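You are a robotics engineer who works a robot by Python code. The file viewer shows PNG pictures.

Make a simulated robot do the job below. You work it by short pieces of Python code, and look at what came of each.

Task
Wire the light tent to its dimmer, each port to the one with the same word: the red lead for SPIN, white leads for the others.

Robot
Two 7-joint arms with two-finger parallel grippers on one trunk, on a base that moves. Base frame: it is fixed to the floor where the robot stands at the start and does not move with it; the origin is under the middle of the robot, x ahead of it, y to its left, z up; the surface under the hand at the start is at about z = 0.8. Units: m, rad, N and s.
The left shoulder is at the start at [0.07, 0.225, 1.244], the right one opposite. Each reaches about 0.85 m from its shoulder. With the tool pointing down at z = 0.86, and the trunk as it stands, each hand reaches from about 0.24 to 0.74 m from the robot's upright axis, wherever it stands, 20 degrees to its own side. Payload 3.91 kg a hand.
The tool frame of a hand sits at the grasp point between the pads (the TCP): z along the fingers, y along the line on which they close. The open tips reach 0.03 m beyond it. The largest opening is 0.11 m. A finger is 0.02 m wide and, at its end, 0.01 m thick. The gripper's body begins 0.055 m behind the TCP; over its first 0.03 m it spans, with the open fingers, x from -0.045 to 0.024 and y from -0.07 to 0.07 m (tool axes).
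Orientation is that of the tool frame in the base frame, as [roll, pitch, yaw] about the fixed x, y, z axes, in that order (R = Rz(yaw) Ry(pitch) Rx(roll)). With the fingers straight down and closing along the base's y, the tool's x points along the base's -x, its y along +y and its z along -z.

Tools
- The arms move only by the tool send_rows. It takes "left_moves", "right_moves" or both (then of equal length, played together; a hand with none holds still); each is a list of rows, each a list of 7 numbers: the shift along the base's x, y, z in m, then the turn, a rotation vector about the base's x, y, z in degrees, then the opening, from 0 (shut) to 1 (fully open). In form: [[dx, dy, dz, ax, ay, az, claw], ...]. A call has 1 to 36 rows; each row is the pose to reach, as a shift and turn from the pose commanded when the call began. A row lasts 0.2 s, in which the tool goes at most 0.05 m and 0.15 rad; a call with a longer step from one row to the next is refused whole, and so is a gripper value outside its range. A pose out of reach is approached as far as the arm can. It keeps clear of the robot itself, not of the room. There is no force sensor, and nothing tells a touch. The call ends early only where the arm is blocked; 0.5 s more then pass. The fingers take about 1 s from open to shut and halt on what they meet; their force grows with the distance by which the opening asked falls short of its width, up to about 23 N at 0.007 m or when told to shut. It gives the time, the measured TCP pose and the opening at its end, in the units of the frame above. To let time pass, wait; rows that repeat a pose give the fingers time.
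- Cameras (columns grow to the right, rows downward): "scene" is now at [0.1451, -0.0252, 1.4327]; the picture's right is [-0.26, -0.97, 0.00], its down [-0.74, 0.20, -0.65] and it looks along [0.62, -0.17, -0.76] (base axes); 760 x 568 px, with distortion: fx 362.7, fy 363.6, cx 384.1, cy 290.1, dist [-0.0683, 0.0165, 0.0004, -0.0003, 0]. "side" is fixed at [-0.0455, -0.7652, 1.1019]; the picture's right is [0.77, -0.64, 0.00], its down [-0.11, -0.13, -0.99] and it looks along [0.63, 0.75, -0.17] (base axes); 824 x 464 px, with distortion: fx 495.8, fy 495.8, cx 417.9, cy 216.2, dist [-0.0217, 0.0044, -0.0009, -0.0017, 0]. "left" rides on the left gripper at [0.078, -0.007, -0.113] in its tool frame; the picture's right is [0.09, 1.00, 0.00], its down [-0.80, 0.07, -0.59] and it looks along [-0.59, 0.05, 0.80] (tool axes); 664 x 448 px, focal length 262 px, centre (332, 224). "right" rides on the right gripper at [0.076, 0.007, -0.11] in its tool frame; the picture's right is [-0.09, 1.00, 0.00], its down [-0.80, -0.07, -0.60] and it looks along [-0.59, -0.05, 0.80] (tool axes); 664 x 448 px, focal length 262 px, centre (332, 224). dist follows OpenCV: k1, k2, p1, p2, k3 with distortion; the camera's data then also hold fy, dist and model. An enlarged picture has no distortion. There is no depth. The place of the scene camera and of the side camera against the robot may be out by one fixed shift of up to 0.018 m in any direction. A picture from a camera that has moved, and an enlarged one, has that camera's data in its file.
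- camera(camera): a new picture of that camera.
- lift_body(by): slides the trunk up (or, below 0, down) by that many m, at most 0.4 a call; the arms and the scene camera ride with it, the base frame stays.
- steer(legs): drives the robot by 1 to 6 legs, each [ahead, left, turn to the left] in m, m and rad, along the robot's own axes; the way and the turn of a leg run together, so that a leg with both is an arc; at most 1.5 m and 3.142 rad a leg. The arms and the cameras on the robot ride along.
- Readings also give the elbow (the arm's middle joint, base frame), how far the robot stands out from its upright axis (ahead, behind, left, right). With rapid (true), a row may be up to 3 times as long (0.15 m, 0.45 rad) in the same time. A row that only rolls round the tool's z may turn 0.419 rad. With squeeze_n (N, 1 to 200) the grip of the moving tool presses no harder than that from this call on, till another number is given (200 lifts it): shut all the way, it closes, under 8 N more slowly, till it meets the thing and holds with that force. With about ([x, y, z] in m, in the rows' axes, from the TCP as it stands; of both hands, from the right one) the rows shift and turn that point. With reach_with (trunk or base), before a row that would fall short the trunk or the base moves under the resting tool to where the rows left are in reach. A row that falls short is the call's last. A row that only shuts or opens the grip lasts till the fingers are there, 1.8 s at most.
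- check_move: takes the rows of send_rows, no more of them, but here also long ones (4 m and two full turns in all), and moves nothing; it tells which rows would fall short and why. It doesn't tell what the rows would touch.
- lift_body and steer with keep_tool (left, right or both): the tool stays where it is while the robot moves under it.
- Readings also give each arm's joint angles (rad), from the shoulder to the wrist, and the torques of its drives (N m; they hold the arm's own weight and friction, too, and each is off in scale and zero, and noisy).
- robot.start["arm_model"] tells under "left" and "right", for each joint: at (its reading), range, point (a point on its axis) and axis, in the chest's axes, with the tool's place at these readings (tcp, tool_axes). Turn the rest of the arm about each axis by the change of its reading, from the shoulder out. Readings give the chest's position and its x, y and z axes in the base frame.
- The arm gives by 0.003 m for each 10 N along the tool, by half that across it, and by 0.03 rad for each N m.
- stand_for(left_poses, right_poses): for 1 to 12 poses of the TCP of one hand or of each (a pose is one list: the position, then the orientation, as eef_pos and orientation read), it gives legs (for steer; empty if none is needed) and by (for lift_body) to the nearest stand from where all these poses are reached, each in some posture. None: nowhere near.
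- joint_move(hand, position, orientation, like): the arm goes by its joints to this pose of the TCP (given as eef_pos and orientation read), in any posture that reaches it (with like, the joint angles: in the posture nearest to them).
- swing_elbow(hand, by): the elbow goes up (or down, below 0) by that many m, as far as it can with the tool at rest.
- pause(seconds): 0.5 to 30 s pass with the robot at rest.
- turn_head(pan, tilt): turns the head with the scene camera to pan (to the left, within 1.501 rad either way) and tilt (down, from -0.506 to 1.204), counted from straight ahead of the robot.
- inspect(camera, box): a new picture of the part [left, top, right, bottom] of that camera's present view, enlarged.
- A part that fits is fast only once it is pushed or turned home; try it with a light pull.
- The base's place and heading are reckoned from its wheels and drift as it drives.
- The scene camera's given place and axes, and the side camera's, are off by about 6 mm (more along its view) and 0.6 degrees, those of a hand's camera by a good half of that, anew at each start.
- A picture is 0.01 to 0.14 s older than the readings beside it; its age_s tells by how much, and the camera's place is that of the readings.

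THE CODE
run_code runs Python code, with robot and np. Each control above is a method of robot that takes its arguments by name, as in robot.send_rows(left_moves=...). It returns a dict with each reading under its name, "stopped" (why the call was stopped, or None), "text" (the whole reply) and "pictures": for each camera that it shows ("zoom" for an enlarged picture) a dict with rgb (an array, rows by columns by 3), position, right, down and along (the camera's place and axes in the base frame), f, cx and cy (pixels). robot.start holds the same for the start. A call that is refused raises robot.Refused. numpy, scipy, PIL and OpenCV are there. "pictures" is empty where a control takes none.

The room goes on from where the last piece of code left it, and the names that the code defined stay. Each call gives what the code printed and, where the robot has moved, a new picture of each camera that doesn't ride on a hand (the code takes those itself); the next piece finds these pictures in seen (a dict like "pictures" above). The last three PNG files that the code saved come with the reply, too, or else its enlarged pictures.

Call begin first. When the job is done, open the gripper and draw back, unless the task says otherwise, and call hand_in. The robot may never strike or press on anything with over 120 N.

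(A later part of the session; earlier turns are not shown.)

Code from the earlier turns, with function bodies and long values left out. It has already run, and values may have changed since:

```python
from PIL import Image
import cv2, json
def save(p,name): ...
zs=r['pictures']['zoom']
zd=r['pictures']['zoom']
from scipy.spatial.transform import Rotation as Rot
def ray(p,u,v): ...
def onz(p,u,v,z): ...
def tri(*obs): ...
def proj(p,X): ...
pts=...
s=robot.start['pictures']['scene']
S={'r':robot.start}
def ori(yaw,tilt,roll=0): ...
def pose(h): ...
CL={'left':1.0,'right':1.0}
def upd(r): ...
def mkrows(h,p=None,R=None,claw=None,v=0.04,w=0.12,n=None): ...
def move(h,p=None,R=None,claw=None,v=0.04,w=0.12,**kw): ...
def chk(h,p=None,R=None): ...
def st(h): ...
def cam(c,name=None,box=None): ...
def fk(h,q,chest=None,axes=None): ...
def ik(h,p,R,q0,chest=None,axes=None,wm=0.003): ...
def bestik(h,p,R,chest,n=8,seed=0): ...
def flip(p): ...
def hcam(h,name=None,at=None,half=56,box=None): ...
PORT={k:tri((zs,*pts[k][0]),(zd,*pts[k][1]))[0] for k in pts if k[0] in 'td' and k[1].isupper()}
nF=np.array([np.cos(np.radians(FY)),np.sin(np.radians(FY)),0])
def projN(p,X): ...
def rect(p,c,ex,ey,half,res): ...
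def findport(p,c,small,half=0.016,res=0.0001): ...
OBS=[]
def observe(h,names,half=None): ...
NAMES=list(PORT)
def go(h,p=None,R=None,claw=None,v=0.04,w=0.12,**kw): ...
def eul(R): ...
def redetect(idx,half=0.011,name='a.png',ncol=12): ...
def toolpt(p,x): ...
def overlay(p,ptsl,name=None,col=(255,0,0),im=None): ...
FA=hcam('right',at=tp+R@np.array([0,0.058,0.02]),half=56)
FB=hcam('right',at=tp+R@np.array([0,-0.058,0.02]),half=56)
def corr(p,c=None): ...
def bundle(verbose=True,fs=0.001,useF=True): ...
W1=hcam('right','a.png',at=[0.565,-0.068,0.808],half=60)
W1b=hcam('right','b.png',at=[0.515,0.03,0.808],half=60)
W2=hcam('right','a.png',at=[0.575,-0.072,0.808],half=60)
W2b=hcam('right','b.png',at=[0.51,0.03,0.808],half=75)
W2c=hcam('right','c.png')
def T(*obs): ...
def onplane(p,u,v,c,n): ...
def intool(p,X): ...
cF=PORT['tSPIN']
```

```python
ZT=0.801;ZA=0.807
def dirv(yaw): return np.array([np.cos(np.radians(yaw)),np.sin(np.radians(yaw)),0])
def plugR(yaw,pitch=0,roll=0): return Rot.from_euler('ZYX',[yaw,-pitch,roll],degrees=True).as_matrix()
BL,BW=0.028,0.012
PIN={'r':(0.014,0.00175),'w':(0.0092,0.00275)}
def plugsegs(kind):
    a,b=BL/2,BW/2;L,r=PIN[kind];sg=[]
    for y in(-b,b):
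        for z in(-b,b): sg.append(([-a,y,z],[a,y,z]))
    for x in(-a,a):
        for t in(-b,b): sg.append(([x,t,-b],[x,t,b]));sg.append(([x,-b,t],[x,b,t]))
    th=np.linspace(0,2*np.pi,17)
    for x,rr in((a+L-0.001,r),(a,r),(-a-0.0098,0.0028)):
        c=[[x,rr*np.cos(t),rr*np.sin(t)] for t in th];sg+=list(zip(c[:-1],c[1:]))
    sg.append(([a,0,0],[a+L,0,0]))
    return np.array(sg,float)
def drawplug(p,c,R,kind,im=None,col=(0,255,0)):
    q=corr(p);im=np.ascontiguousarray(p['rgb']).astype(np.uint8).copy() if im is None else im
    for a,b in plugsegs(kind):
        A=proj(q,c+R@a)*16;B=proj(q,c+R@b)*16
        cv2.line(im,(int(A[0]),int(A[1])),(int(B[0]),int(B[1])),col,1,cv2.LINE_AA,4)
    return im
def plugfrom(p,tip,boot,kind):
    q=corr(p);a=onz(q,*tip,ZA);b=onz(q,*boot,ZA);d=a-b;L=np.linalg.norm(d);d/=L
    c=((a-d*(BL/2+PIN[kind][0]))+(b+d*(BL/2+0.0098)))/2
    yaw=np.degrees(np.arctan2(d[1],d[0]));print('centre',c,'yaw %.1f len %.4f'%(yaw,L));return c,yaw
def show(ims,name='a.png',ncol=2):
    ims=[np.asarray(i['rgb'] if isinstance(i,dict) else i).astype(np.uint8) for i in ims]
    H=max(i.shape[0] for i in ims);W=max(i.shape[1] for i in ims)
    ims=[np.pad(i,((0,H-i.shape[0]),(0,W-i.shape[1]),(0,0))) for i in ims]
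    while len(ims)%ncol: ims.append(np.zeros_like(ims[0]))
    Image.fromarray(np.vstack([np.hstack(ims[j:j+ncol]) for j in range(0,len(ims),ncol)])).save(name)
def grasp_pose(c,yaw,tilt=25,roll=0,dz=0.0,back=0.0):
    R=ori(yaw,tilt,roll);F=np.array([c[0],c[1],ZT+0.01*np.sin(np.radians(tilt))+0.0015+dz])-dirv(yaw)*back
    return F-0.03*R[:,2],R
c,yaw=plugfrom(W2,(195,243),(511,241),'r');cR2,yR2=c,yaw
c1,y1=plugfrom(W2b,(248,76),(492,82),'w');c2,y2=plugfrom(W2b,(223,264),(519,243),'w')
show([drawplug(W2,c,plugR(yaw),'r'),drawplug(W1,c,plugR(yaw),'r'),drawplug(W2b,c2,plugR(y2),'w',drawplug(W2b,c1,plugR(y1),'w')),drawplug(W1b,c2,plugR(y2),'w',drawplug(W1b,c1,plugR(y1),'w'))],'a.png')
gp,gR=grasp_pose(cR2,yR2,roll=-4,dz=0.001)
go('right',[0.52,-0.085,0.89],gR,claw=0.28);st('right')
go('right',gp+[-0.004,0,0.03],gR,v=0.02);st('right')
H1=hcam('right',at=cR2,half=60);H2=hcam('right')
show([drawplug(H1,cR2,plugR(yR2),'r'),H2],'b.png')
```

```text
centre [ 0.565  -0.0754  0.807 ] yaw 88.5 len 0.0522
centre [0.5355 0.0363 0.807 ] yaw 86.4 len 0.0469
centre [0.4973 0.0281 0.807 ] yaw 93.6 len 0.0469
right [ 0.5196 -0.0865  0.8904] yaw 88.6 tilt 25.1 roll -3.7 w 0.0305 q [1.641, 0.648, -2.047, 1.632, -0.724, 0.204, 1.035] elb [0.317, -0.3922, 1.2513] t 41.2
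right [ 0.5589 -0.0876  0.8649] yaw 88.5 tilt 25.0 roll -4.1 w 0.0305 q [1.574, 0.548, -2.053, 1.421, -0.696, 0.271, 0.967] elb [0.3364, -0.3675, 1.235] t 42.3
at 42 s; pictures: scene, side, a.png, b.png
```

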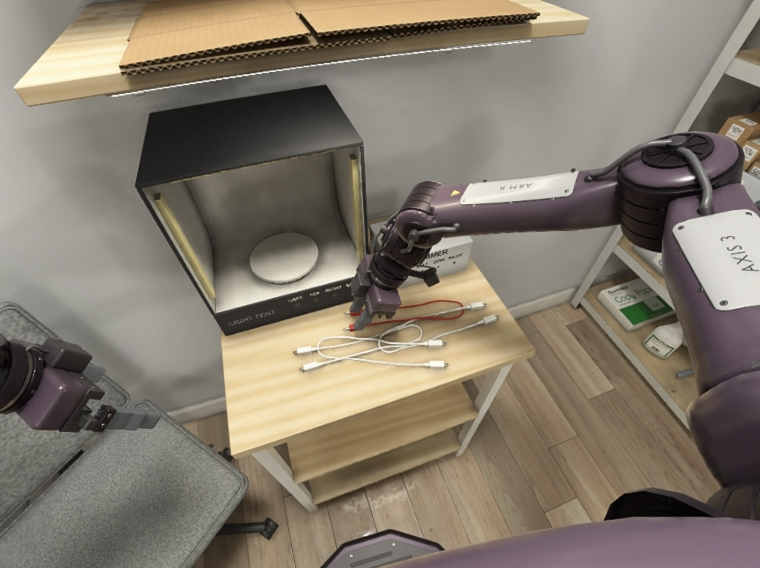

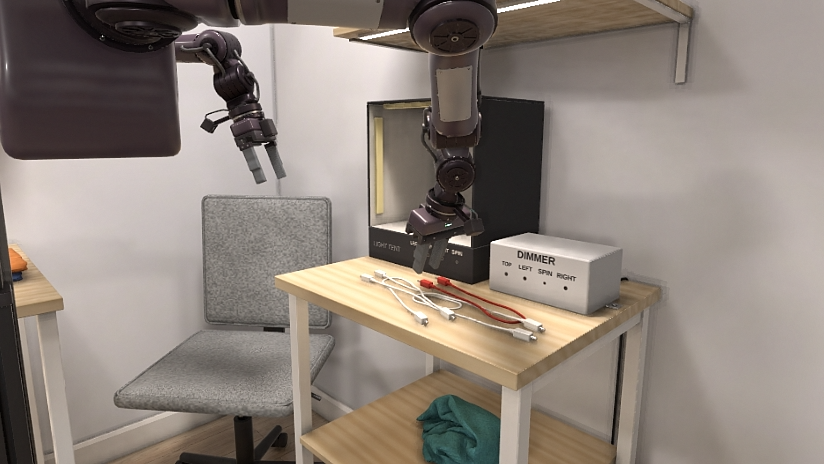

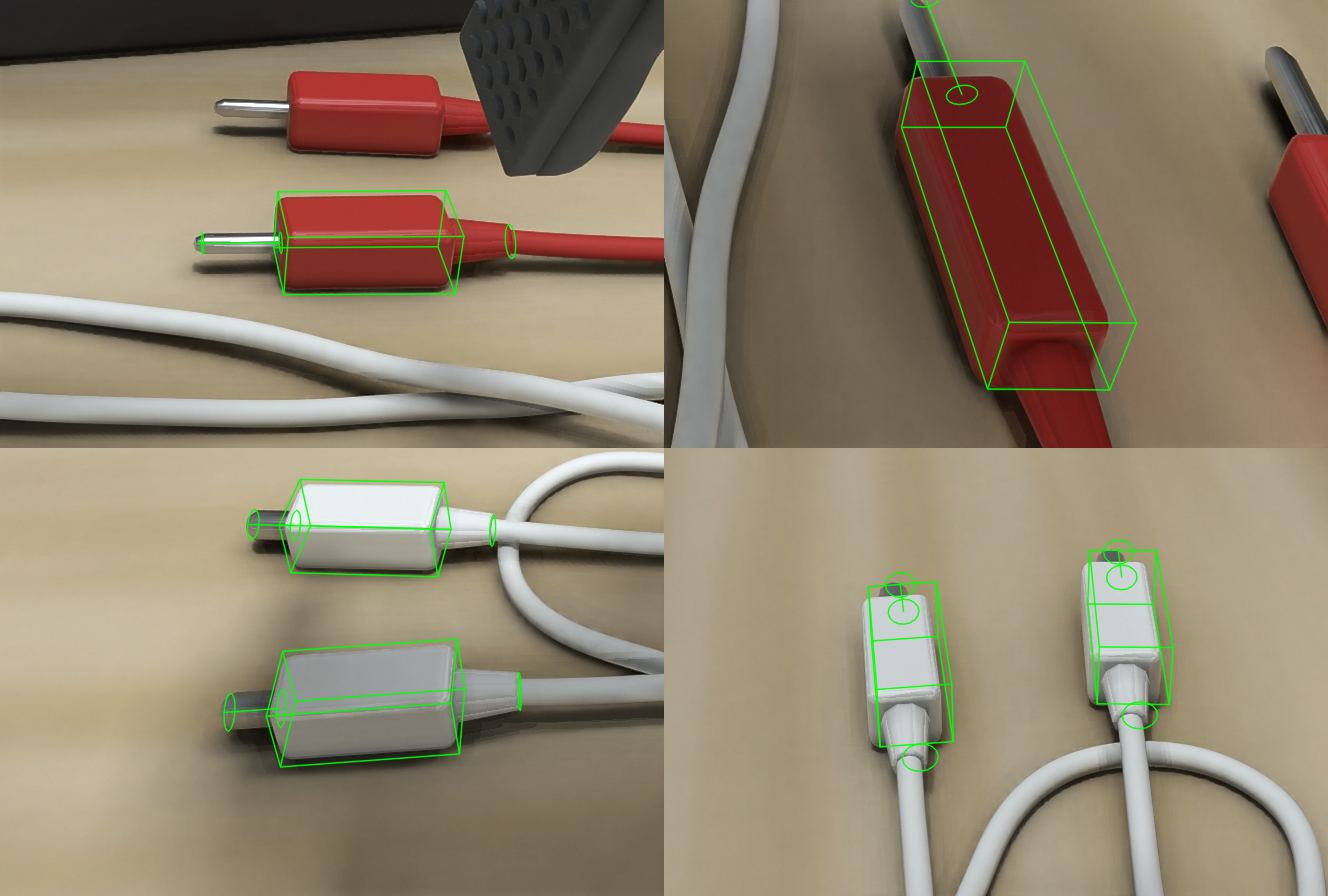

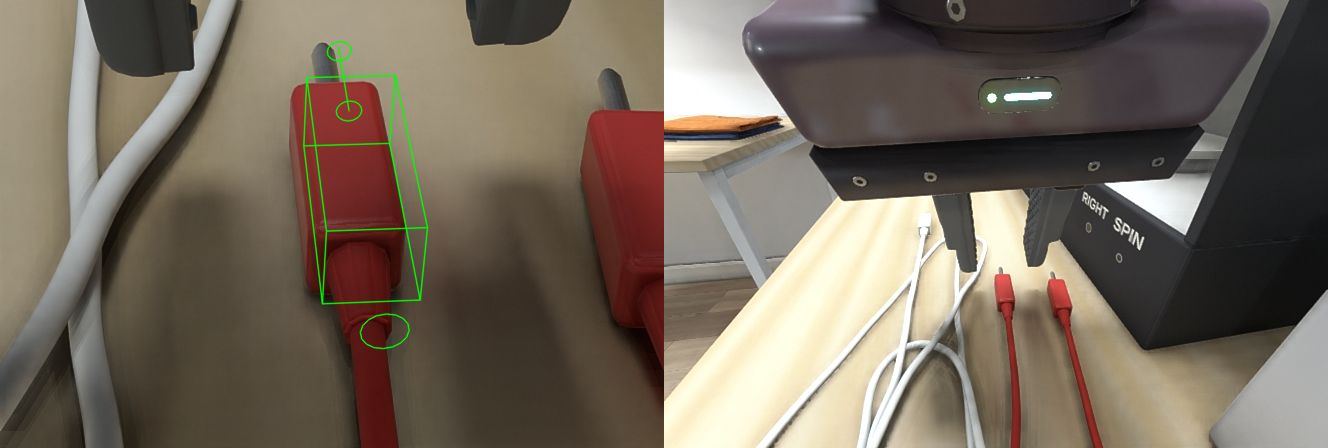

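```python
w=S['r']['right_gripper_width']
for xt in ([0.01,w/2,0.03],[0.01,-w/2,0.03]): print(proj(corr(H1),toolpt(H1,xt)),proj(H1,toolpt(H1,xt)))
print(corr(H1)['f'])
print(plugfrom(H1,(321,50),(367,333),'r'))
print(T((H1,321,50),(W2,195,243)),T((H1,367,333),(W2,511,241)))
rowsim=[observe('right',['tLEFT','tTOP','tRIGHT','tSPIN'])]
redetect(range(len(OBS)-4,len(OBS)),name='a.png',ncol=4)
```

```text
[216.6314  74.1154] [171.3103 106.2739]
[482.6251  52.2938] [458.3921  82.9183]
1451.6905590032832
centre [ 0.5628 -0.0758  0.807 ] yaw 89.1 len 0.0513
(array([ 0.5628, -0.0758,  0.807 ]), np.float64(89.07047565732412))
(array([ 0.5638, -0.0475,  0.8075]), [0.001, 0.001]) (array([ 0.5628, -0.0992,  0.8076]), [0.0007, 0.0007])
at 42 s; pictures: a.png
```

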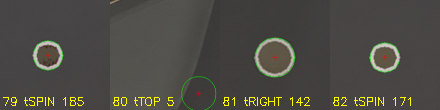

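```python
pb=0.0009
FING=[('right',FA,(461,160),[-0.0095,0.055+pb,0.03]),('right',FA,(446,318),[0.0095,0.055+pb,0.03]),('right',FB,(250,172),[-0.0095,-0.055-pb,0.03]),('right',FB,(302,320),[0.0095,-0.055-pb,0.03]),
('right',H1,(193,69),[0.0095,w/2+pb,0.03]),('right',H1,(476,45),[0.0095,-w/2-pb,0.03])]
bundle(fs=0.0003)
c,yaw=plugfrom(H1,(321,50),(367,333),'r');print(plugfrom(W2,(195,243),(511,241),'r'))
print(T((H1,321,50),(W2,195,243)),T((H1,367,333),(W2,511,241)))
```

```text
{'left': array([ 0., -0., -0., -0.,  0., -0.,  0.]), 'right': array([-0.0013,  0.0024,  0.0027,  0.0076,  0.004 , -0.009 ,  0.0015])} 46.315813485802316
tLEFT [0.6246 0.0325 0.8413]
tTOP [ 0.6279 -0.0072  0.8414]
tRIGHT [ 0.6312 -0.0468  0.8413]
tSPIN [ 0.6345 -0.0865  0.8413]
dTOP [ 0.6445 -0.2055  0.8415]
dLEFT [ 0.6478 -0.2452  0.8415]
dSPIN [ 0.651  -0.2848  0.8415]
dRIGHT [ 0.6542 -0.3243  0.8416]
res 0.03965992549525787 0.1165245425248919
[[-0.089   0.0691  0.0753]
 [-0.1756  0.2008  0.215 ]
 [-0.3222  0.1007 -0.3493]
 [-0.4202  0.3324 -0.2495]
 [ 0.9017  0.0162  0.0634]
 [ 0.7271 -0.1283  0.1024]]
[[ 0.5988  0.0303 -0.2697  0.9071 -0.3851 -1.5362]
 [-0.2046 -0.0614  0.1542  0.6432 -0.0488  0.0909]
 [-0.7372  0.7431 -0.0314  0.0652  0.9376  2.1827]
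 [-0.3255  0.5843 -0.1684  0.0942  0.7111  1.0038]
 [-0.0685 -0.269  -0.1332 -0.7918  0.328  -0.2471]
 [ 0.2249 -1.2704 -0.076  -1.4178 -0.0958 -1.5519]
 [-0.976  -0.5797  0.5378  0.1039 -0.1084  1.7099]
 [ 0.2049  0.3605  0.5224  0.2384 -1.2655  0.0107]
 [ 0.8863  0.8961 -0.5179 -1.1339 -0.8305 -0.7026]
 [-0.671  -0.0865 -0.3267 -0.4326  1.2572  0.8193]
 [ 0.4544 -0.3635  0.9192 -2.2645 -2.203   0.2719]
 [ 0.6698  0.0241 -0.6918  0.7912  0.4064 -1.8668]
 [-0.0563 -0.0079  0.0814  0.2269 -0.0582  0.125 ]]
centre [ 0.5635 -0.0763  0.807 ] yaw 89.0 len 0.0512
centre [ 0.5644 -0.076   0.807 ] yaw 88.3 len 0.0520
(array([ 0.5644, -0.076 ,  0.807 ]), np.float64(88.3289417152893))
(array([ 0.5643, -0.0481,  0.8071]), [0.0005, 0.0005]) (array([ 0.5632, -0.0998,  0.8073]), [0.0002, 0.0002])
at 42 s; pictures: none, as the robot has not moved
```

```python
cR2,yR2=np.array([0.5637,-0.0762,ZA]),88.8
gp,gR=grasp_pose(cR2,yR2,roll=-4,dz=0.001)
go('right',gp+[0,0,0.014],gR,claw=0.22,v=0.01);st('right')
go('right',gp,gR,v=0.005);st('right');print(gp)
def zoomcam(c,X,half,name=None):
    f=cam(c);H,W=f['rgb'].shape[:2];u,v=proj(f,X);hv=half*H/W
    return cam(c,name,[u-half,v-hv,u+half,v+hv])
H1=hcam('right',at=cR2,half=56);D1=zoomcam('side',cR2+[0,0,0.015],69)
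show([drawplug(H1,cR2,plugR(yR2),'r'),D1],'a.png')
```

```text
right [ 0.5614 -0.0882  0.8494] yaw 88.7 tilt 25.4 roll -3.9 w 0.0243 q [1.538, 0.534, -2.056, 1.377, -0.67, 0.278, 0.944] elb [0.3363, -0.3649, 1.226] t 43.2
right [ 0.5615 -0.0892  0.8344] yaw 88.7 tilt 24.7 roll -4.3 w 0.0243 q [1.51, 0.513, -2.063, 1.347, -0.658, 0.264, 0.932] elb [0.3422, -0.3596, 1.2189] t 44.2
[ 0.5615 -0.0888  0.8348]
at 45 s; pictures: scene, side, a.png
```

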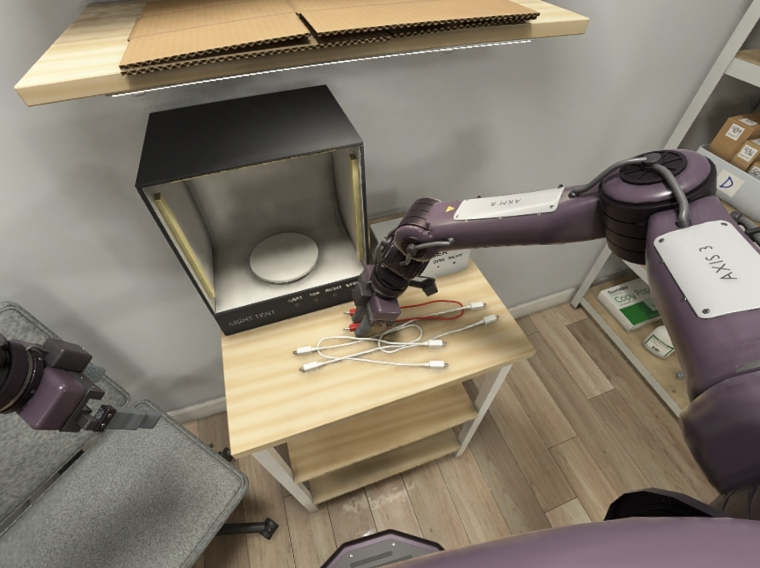

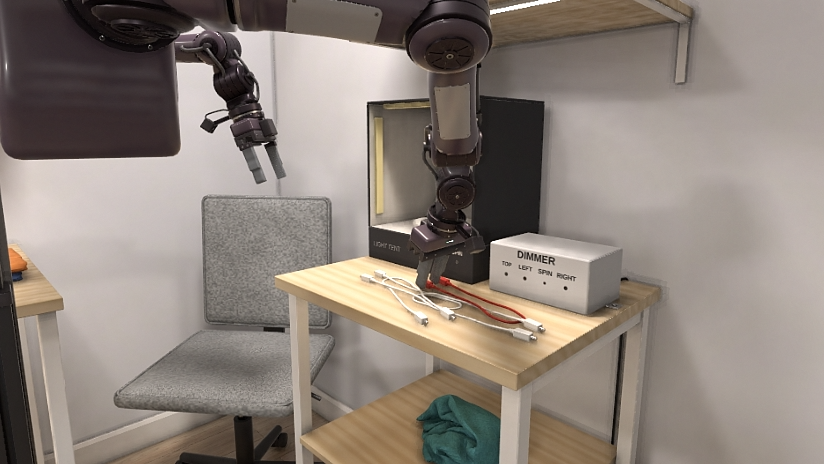

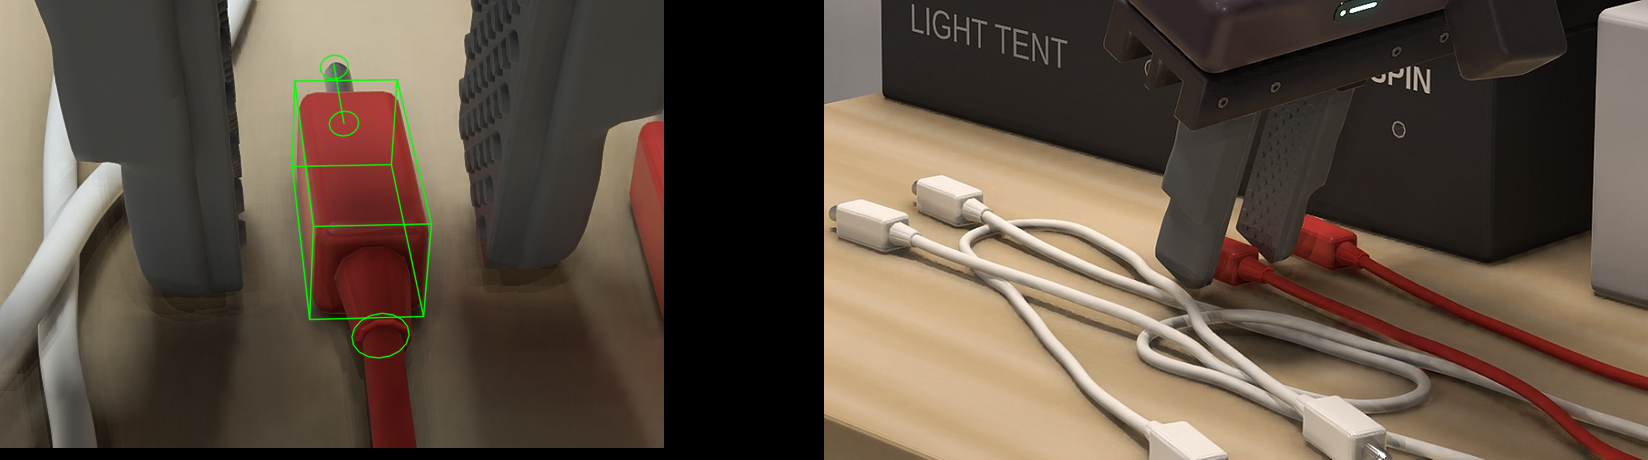

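```python
def rel(h,d=(0,0,0),rv=(0,0,0),claw=None,n=1,**kw):
    if claw is not None: CL[h]=claw
    rows=[[*[float(a)*i/n for a in d],*[float(a)*i/n for a in rv],float(CL[h])] for i in range(1,n+1)]
    return upd(robot.send_rows(**{h+'_moves':rows},**kw))
rel('right',(0,0,-0.0007));rel('right',claw=0);rel('right',n=2);st('right')
H1=hcam('right',at=cR2,half=56)
tp,R=pose('right');G={'c':R.T@(cR2-tp),'R':R.T@plugR(yR2,0,-4),'k':'r'};print(G)
def held(h):
    tp,R=pose(h);return tp+R@G['c'],R@G['R']
im1=drawplug(H1,*held('right'),'r')
rel('right',(-0.005,0,0.02),n=3);st('right')
H2=hcam('right',at=held('right')[0],half=56);D1=zoomcam('side',cR2+[0,0,0.015],69)
show([im1,drawplug(H2,*held('right'),'r'),D1],'a.png')
```

```text
right [ 0.5613 -0.0902  0.8333] yaw 88.7 tilt 24.7 roll -4.3 w 0.0111 q [1.508, 0.511, -2.063, 1.342, -0.658, 0.265, 0.93] elb [0.3433, -0.3541, 1.2207] t 46.4
{'c': array([-0.0018, -0.0001,  0.0298]), 'R': array([[-0.9093, -0.0008, -0.4161],
       [ 0.0016,  1.    , -0.0053],
       [ 0.4161, -0.0055, -0.9093]]), 'k': 'r'}
right [ 0.5565 -0.09    0.8531] yaw 88.7 tilt 24.5 roll -4.3 w 0.0111 q [1.545, 0.548, -2.046, 1.408, -0.691, 0.253, 0.948] elb [0.3362, -0.3672, 1.2296] t 47.4
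at 47 s; pictures: scene, side, a.png
```

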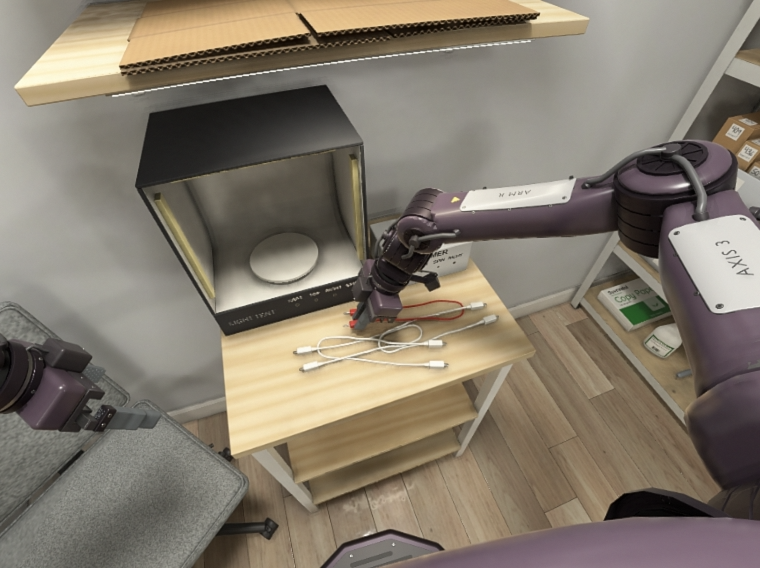

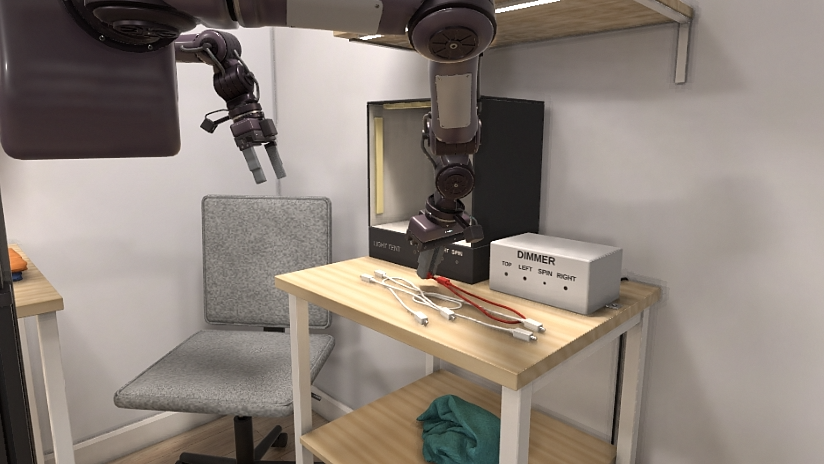

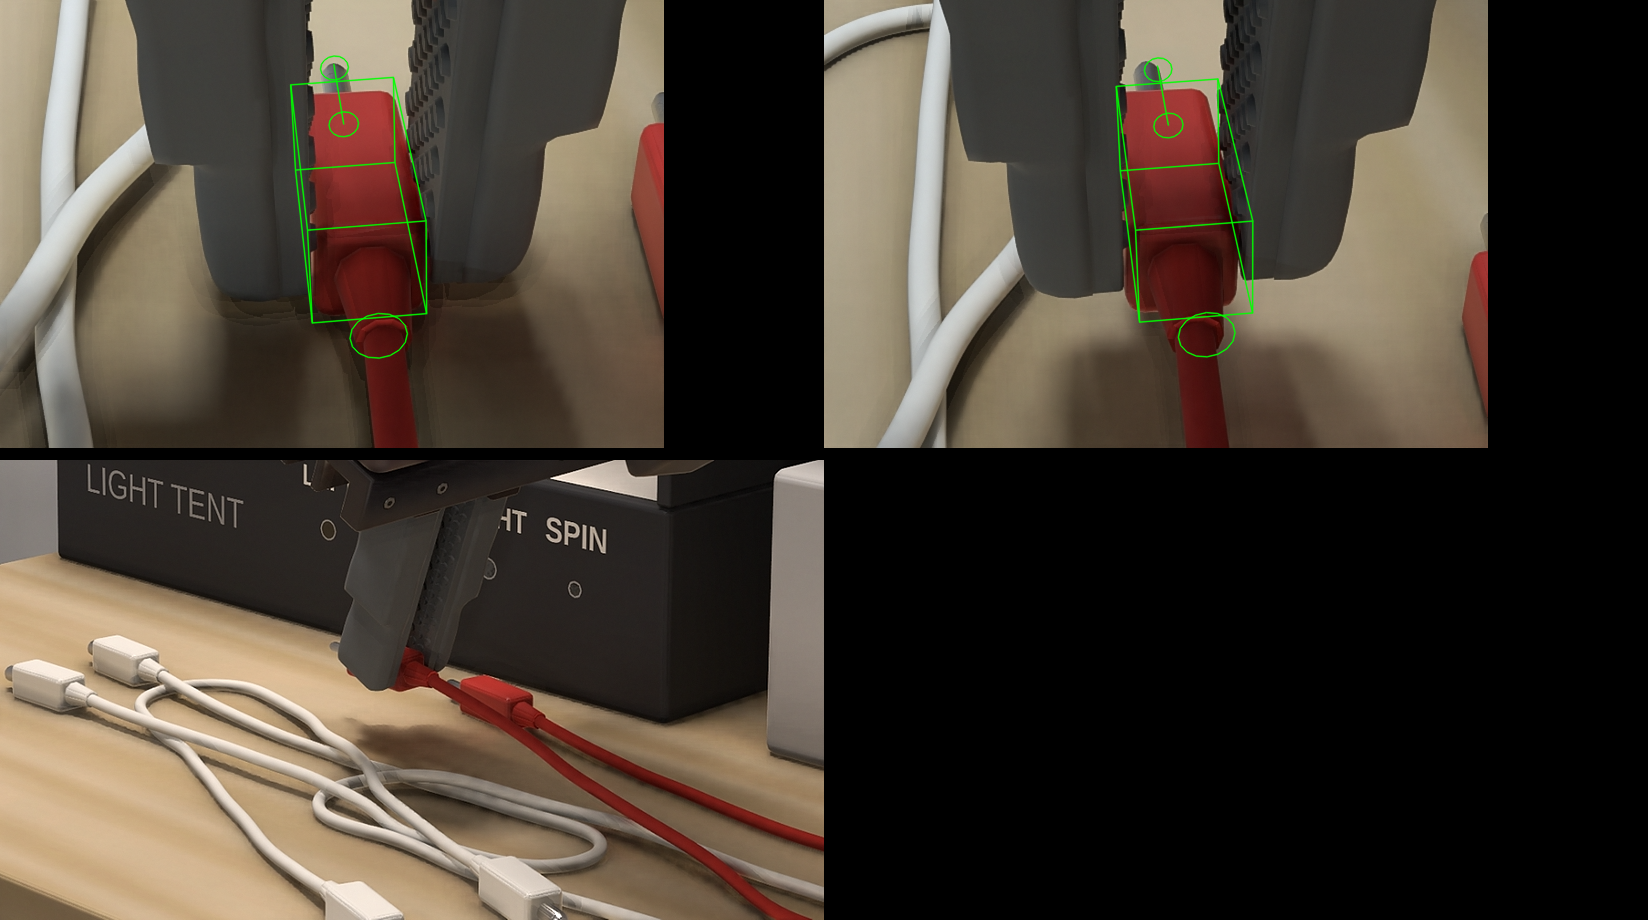

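```python
def topview(p,name=None,x=(0.36,0.70),y=(0.20,-0.44),z=0.805,res=0.0005):
    xs=np.arange(x[1],x[0],-res);ys=np.arange(y[0],y[1],-res)
    X=np.stack([xs[:,None]+0*ys[None],0*xs[:,None]+ys[None],np.full((len(xs),len(ys)),z)],-1)
    u,v=projN(corr(p),X)
    im=cv2.remap(np.asarray(p['rgb']).astype(np.uint8),u.astype(np.float32),v.astype(np.float32),cv2.INTER_CUBIC)
    for gx in np.arange(np.ceil(x[0]/0.05)*0.05,x[1],0.05):
        for gy in np.arange(np.ceil(y[1]/0.05)*0.05,y[0],0.05):
            cv2.drawMarker(im,(int(round((y[0]-gy)/res)),int(round((x[1]-gx)/res))),(0,90,255),0,6)
        cv2.putText(im,'%.2f'%gx,(2,int((x[1]-gx)/res)+4),0,0.4,(0,255,255),1)
    for gy in np.arange(np.ceil(y[1]/0.05)*0.05,y[0],0.05): cv2.putText(im,'%.2f'%gy,(int((y[0]-gy)/res)-16,12),0,0.4,(0,255,255),1)
    if name: Image.fromarray(im).save(name)
    return im
def sceneview(name='t.png'):
    p=cam('scene',box=[240,220,540,444]);p['position']=np.array(p['position'])+SOFF
    return topview(p,name),p
# scene camera offset from the ports
def fitoff(p,uvs):
    A=[];b=[]
    for k,uv in uvs.items():
        o,d=ray(p,*uv);M=np.eye(3)-np.outer(d,d);A.append(M);b.append(M@(PORT[k]-o))
    A=np.vstack(A+[0.05*np.eye(3)]);b=np.concatenate(b+[np.zeros(3)]);t=np.linalg.lstsq(A,b,rcond=None)[0];print(t,np.abs(A@t-b)[:-3].max());return t
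SOFF=fitoff(zs,{k:pts[k][0] for k in NAMES});DOFF=fitoff(zd,{k:pts[k][1] for k in NAMES})
tp,R=pose('right')
go('right',[0.455,-0.06,0.86],ori(105,25),v=0.015);st('right')
sceneview('a.png');cam('side','b.png',[330,210,630,380]);
```

```text
[-0.0077  0.0012 -0.0056] 0.0006033621492706129
[ 0.0023 -0.0061 -0.0037] 0.00037008590970495983
right [ 0.4552 -0.0601  0.86  ] yaw 105.0 tilt 25.3 roll -0.0 w 0.0111 q [1.611, 0.578, -2.105, 1.679, -0.723, 0.272, 0.869] elb [0.3332, -0.3705, 1.244] t 49.6
at 50 s; pictures: scene, side, a.png, b.png
```

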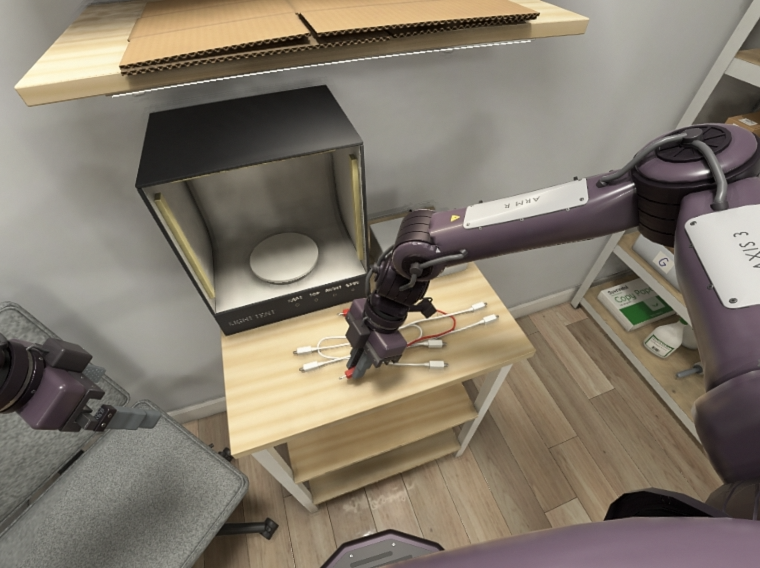

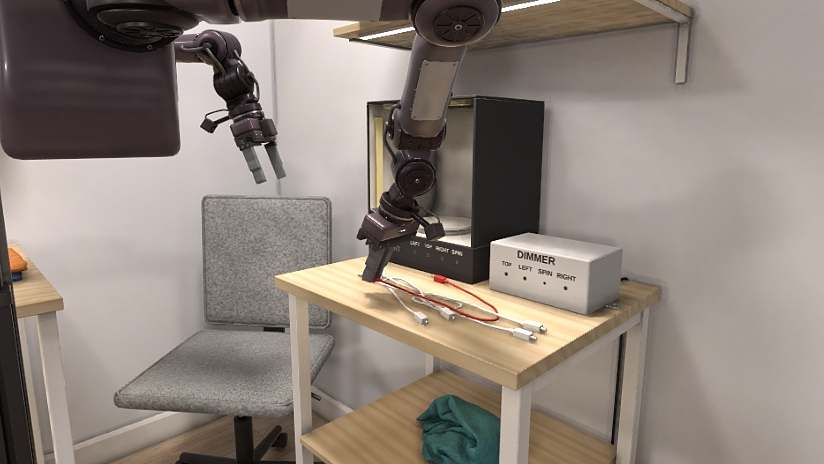

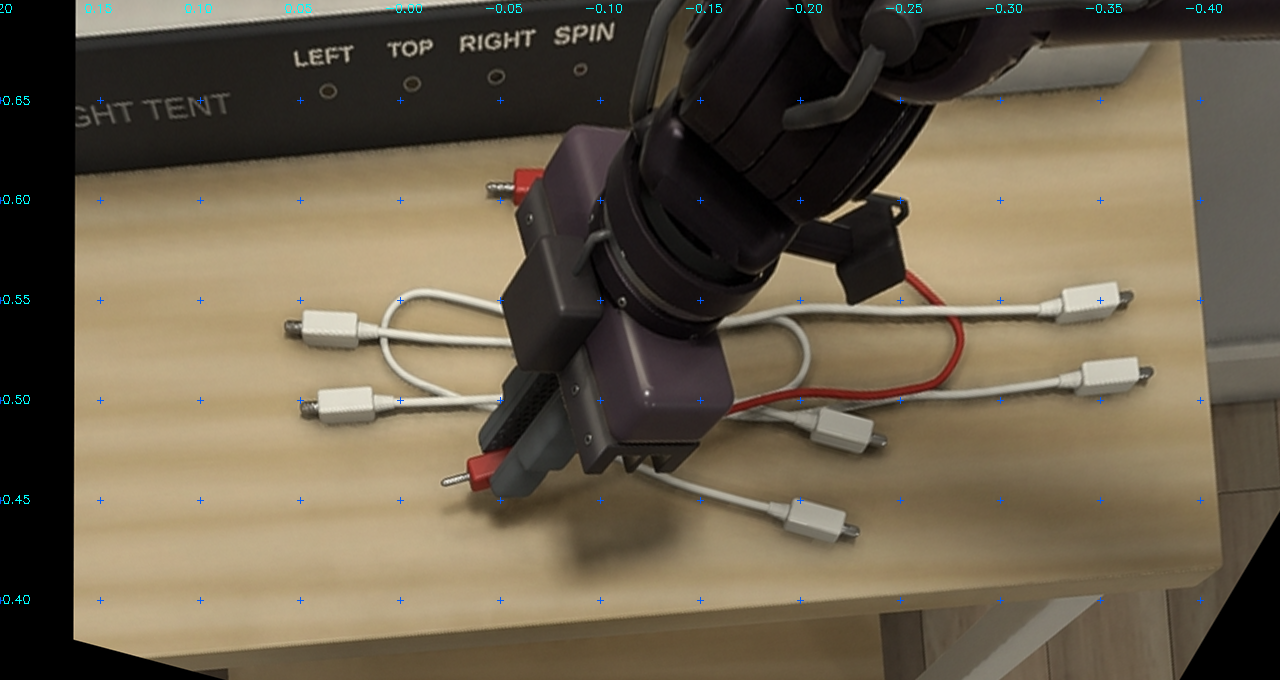

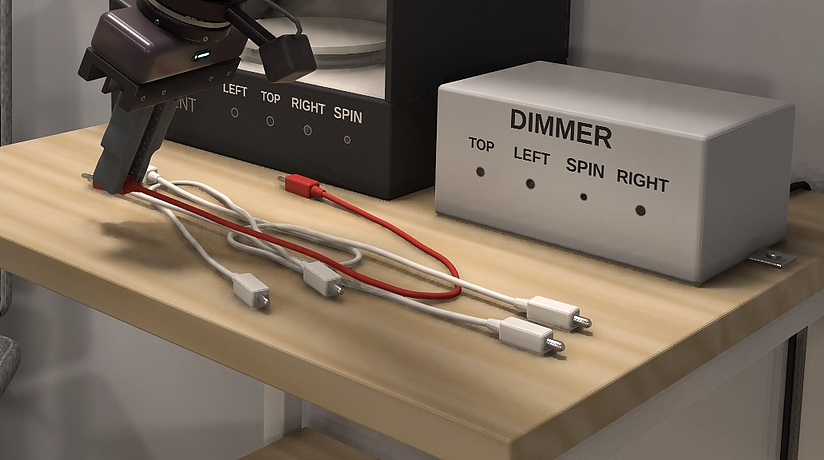

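```python
def place_pose(c,yaw,pitch=0,roll=0):
    R=plugR(yaw,pitch,roll)@G['R'].T;return np.array(c)-R@G['c'],R
p,R=place_pose([0.447,-0.04,ZA+0.001],100)
go('right',p+[0,0,0.015],R,v=0.015);go('right',p,R,v=0.006);st('right')
rel('right',claw=0.24);rel('right',(0,0,0.05),n=4)
go('right',[0.53,-0.125,0.90],ori(5,25),claw=0.0);st('right')
H1=hcam('right',at=[0.60,-0.105,0.805],half=100);H2=hcam('right')
show([H1,H2],'a.png');topview(H2,'b.png',x=(0.44,0.66),y=(0.1,-0.35))
```

```text
right [ 0.4474 -0.055   0.8332] yaw 99.7 tilt 24.5 roll -0.3 w 0.0111 q [1.539, 0.574, -2.098, 1.682, -0.682, 0.166, 0.935] elb [0.3317, -0.3721, 1.2273] t 51.3
right [ 0.5313 -0.1257  0.8988] yaw 5.0 tilt 25.2 roll 0.0 w 0.0 q [1.517, 0.668, -1.845, 1.798, -1.03, -0.482, 2.529] elb [0.3159, -0.3945, 1.2283] t 56.8
at 57 s; pictures: scene, side, a.png, b.png
```

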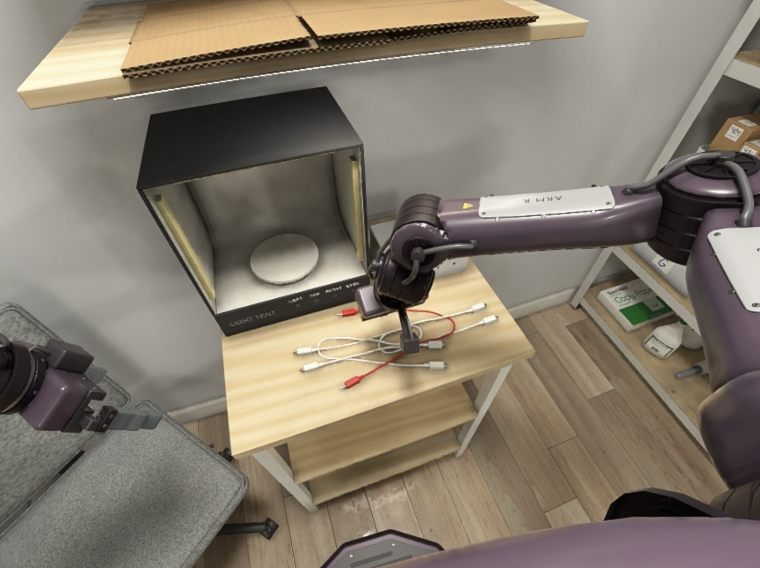

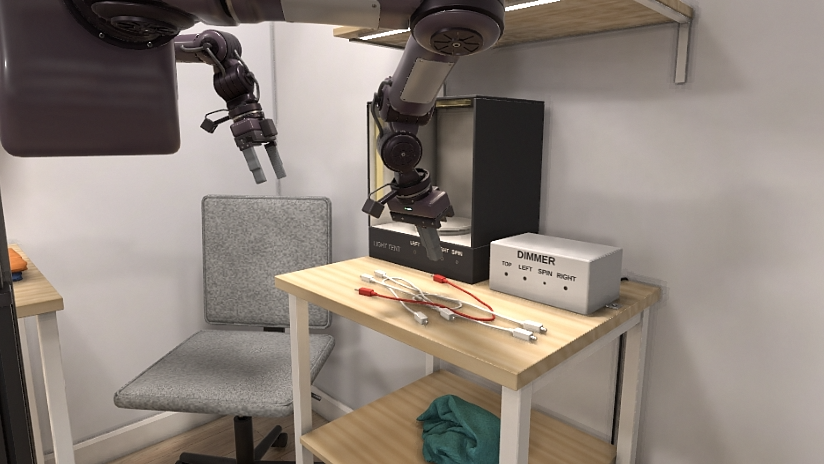

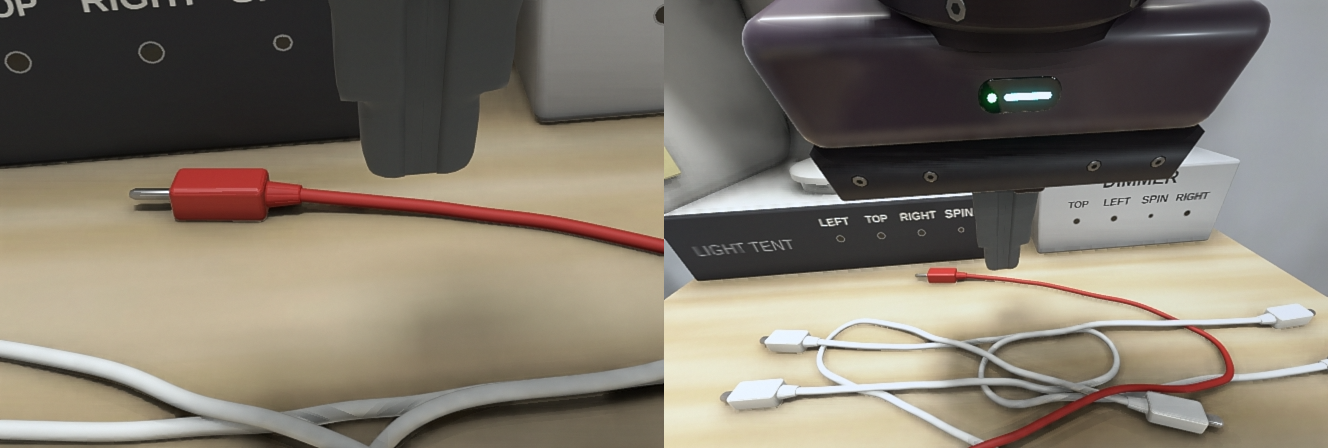

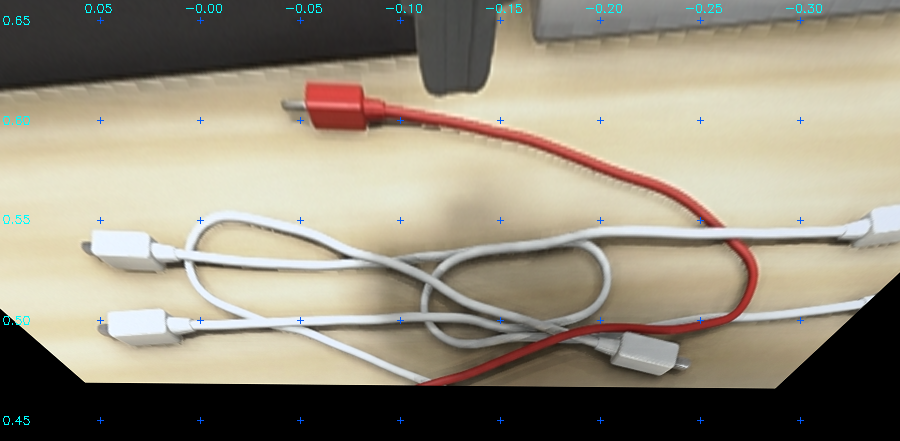

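```python
gp,gR=grasp_pose([0.618,-0.103],5,dz=0.0)
go('right',gp+[-0.002,0,0.025],gR,v=0.02);st('right')
H1=hcam('right',at=[0.61,-0.103,0.81],half=80)
go('right',gp,gR,v=0.006);st('right');print(gp)
H2=hcam('right',at=[0.61,-0.103,0.81],half=80);D1=zoomcam('side',[0.61,-0.1,0.83],69)
show([H1,H2,D1],'a.png')
```

```text
right [ 0.6023 -0.1022  0.8578] yaw 5.3 tilt 25.1 roll 0.1 w 0.0 q [1.431, 0.466, -1.854, 1.41, -0.904, -0.394, 2.358] elb [0.3395, -0.3403, 1.2028] t 58.3
right [ 0.6064 -0.1065  0.834 ] yaw 4.8 tilt 25.0 roll -0.1 w 0.0 q [1.386, 0.447, -1.868, 1.349, -0.852, -0.4, 2.323] elb [0.3418, -0.3355, 1.1923] t 59.8
[ 0.6054 -0.1041  0.8339]
at 60 s; pictures: scene, side, a.png
```

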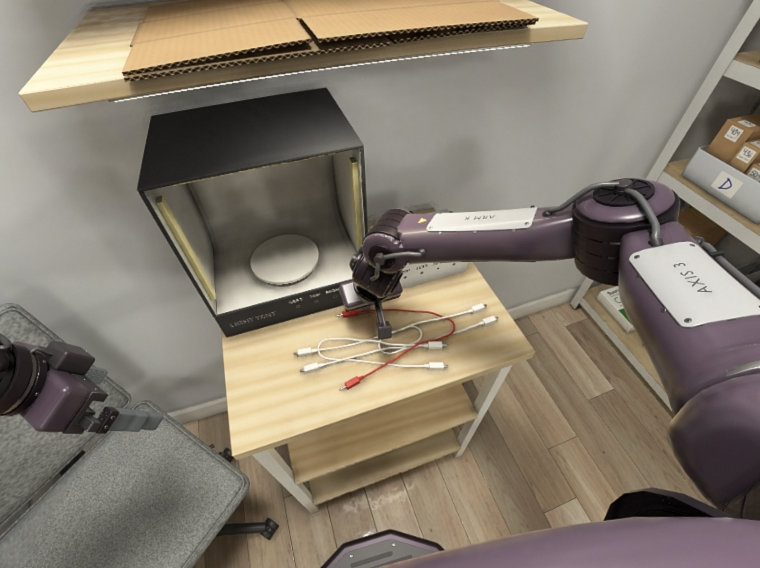

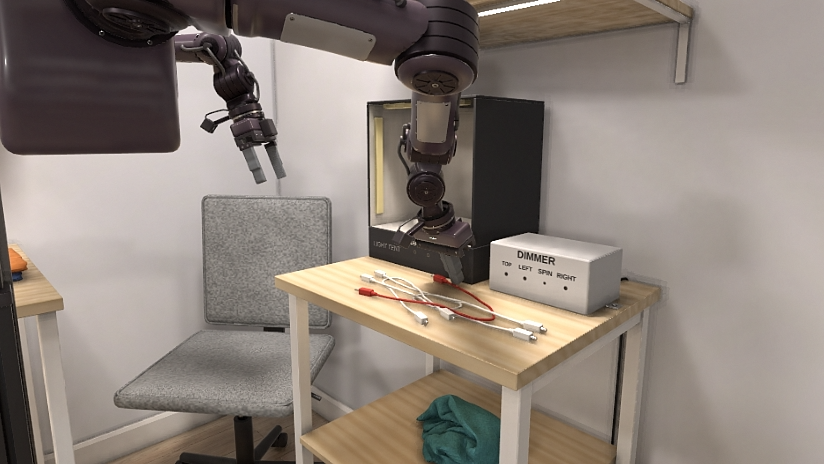

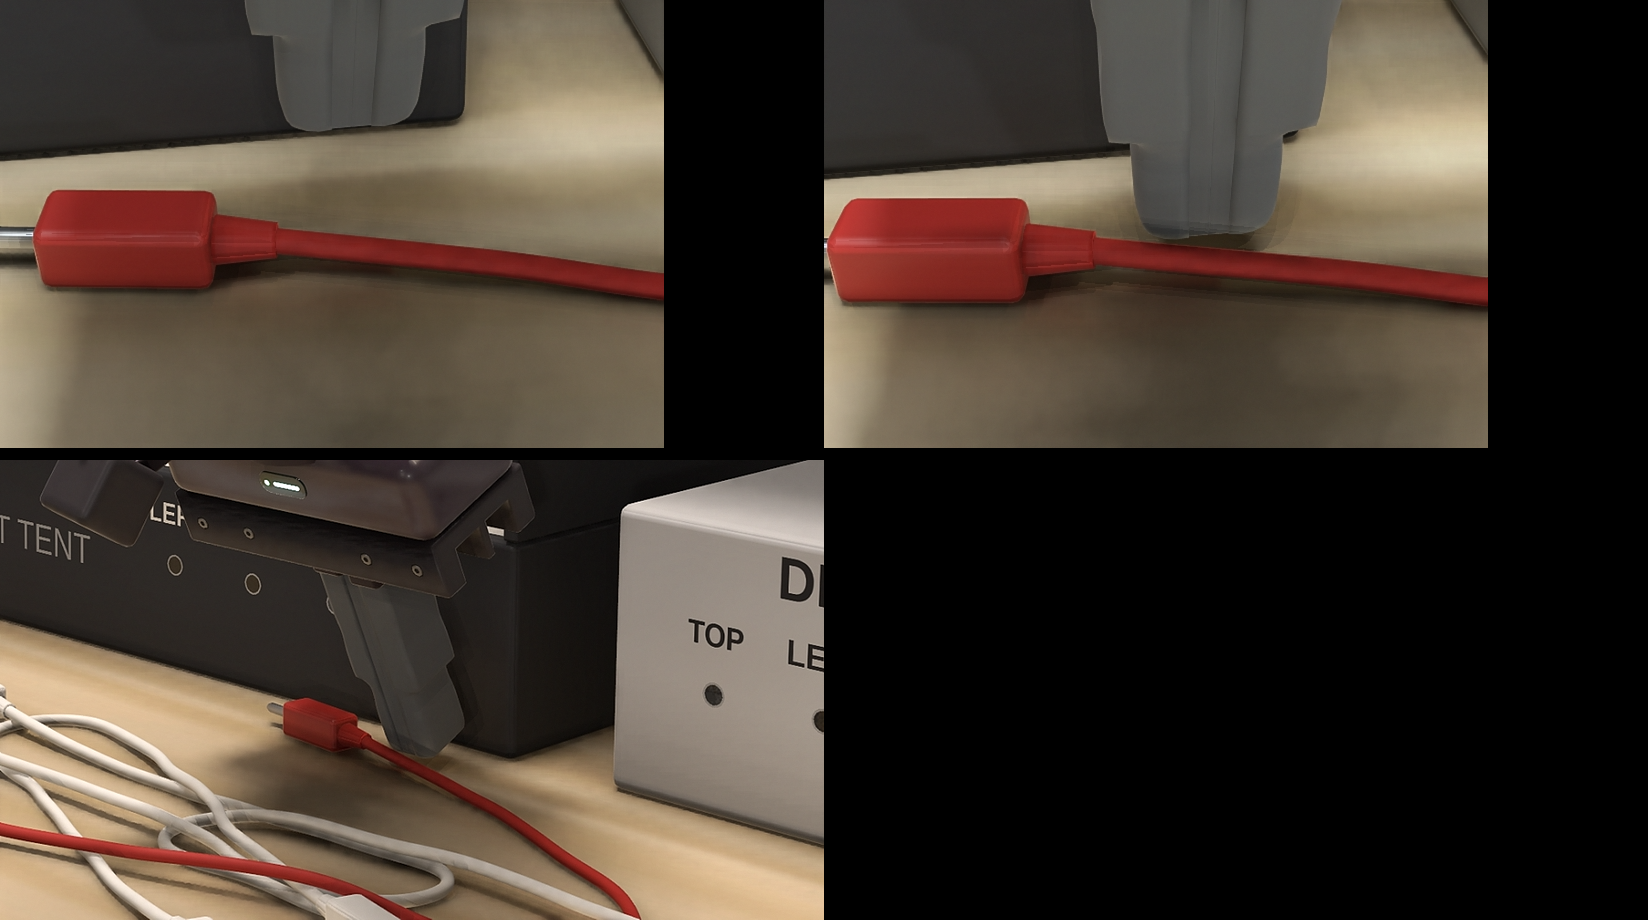

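```python
rel('right',(-0.046,0.004,0),n=8);st('right')
H1=hcam('right',at=[0.58,-0.09,0.81],half=110)
rel('right',(0.004,0,0.0),n=1);rel('right',(0.0,0,0.04),n=3)
go('right',[0.53,-0.125,0.90],ori(5,25),claw=0.25);st('right')
H2=hcam('right',at=[0.58,-0.08,0.805],half=70);H3=hcam('right')
show([H1,H2],'a.png');topview(H3,'b.png',x=(0.44,0.66),y=(0.1,-0.35))
```

```text
right [ 0.5586 -0.1011  0.8347] yaw 4.6 tilt 25.2 roll -0.2 w 0.0 q [1.391, 0.515, -1.883, 1.552, -0.88, -0.497, 2.426] elb [0.3361, -0.3522, 1.1948] t 61.7
right [ 0.5294 -0.1254  0.9022] yaw 4.9 tilt 24.7 roll 0.0 w 0.0281 q [1.485, 0.674, -1.808, 1.796, -1.049, -0.49, 2.517] elb [0.3148, -0.3984, 1.2266] t 64.6
at 65 s; pictures: scene, side, a.png, b.png
```

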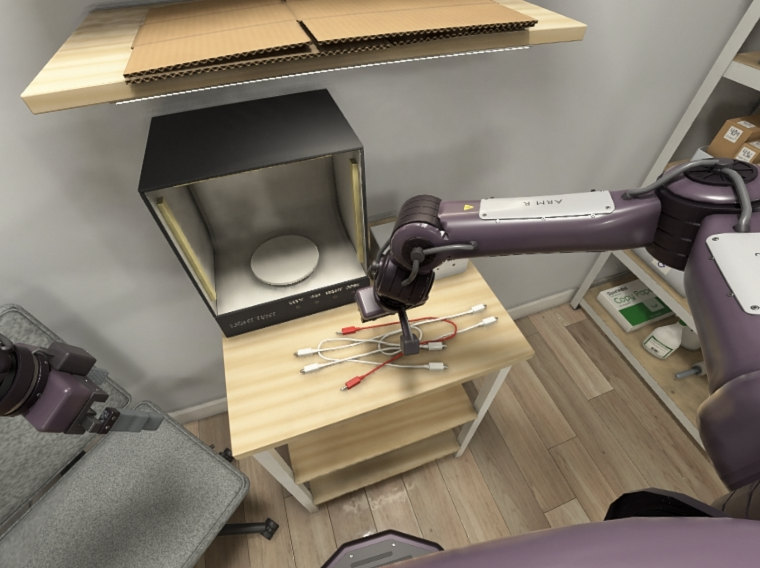

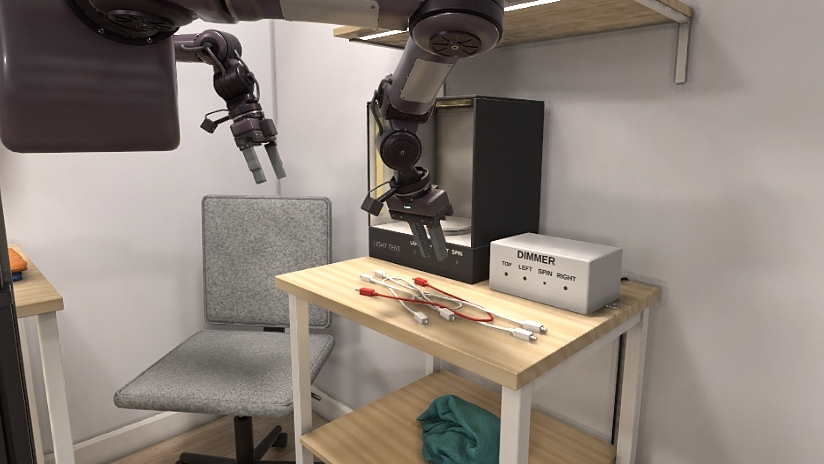

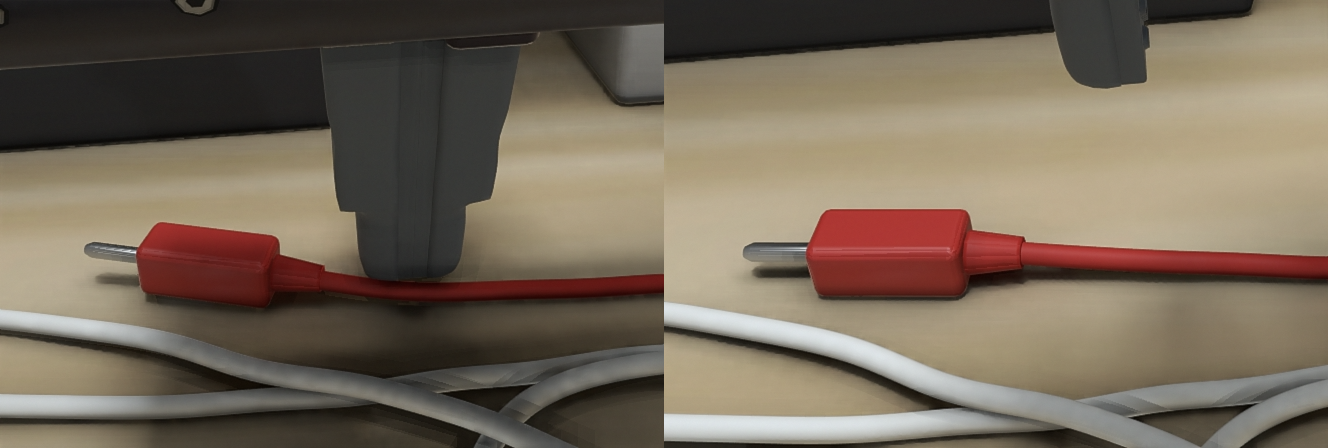

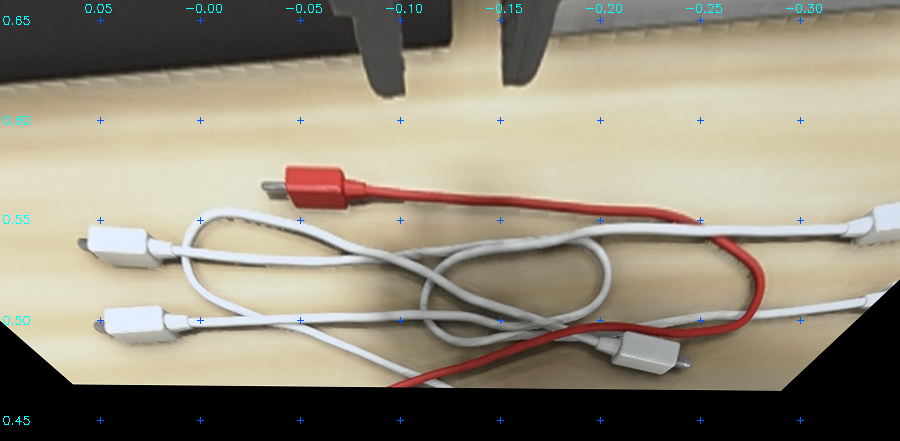

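```python
c,yaw=plugfrom(H2,(79,253),(358,251),'r')
gp,gR=grasp_pose(c,yaw,roll=-3,dz=0.0005)
go('right',[0.53,-0.08,0.89],gR,claw=0.21);st('right')
go('right',gp+[0.001,0,0.022],gR,v=0.02);st('right')
H1=hcam('right',at=c,half=56)
show([drawplug(H1,c,plugR(yaw),'r'),hcam('right')],'a.png')
```

```text
centre [ 0.5644 -0.0591  0.807 ] yaw 88.7 len 0.0516
right [ 0.5303 -0.0814  0.8906] yaw 88.7 tilt 25.3 roll -2.9 w 0.0231 q [1.58, 0.609, -1.995, 1.541, -0.754, 0.227, 0.995] elb [0.3261, -0.384, 1.2511] t 67.6
right [ 0.5658 -0.0701  0.8553] yaw 88.8 tilt 25.1 roll -3.1 w 0.0231 q [1.499, 0.475, -2.005, 1.311, -0.717, 0.281, 0.935] elb [0.3431, -0.3436, 1.2242] t 69.3
at 69 s; pictures: scene, side, a.png
```

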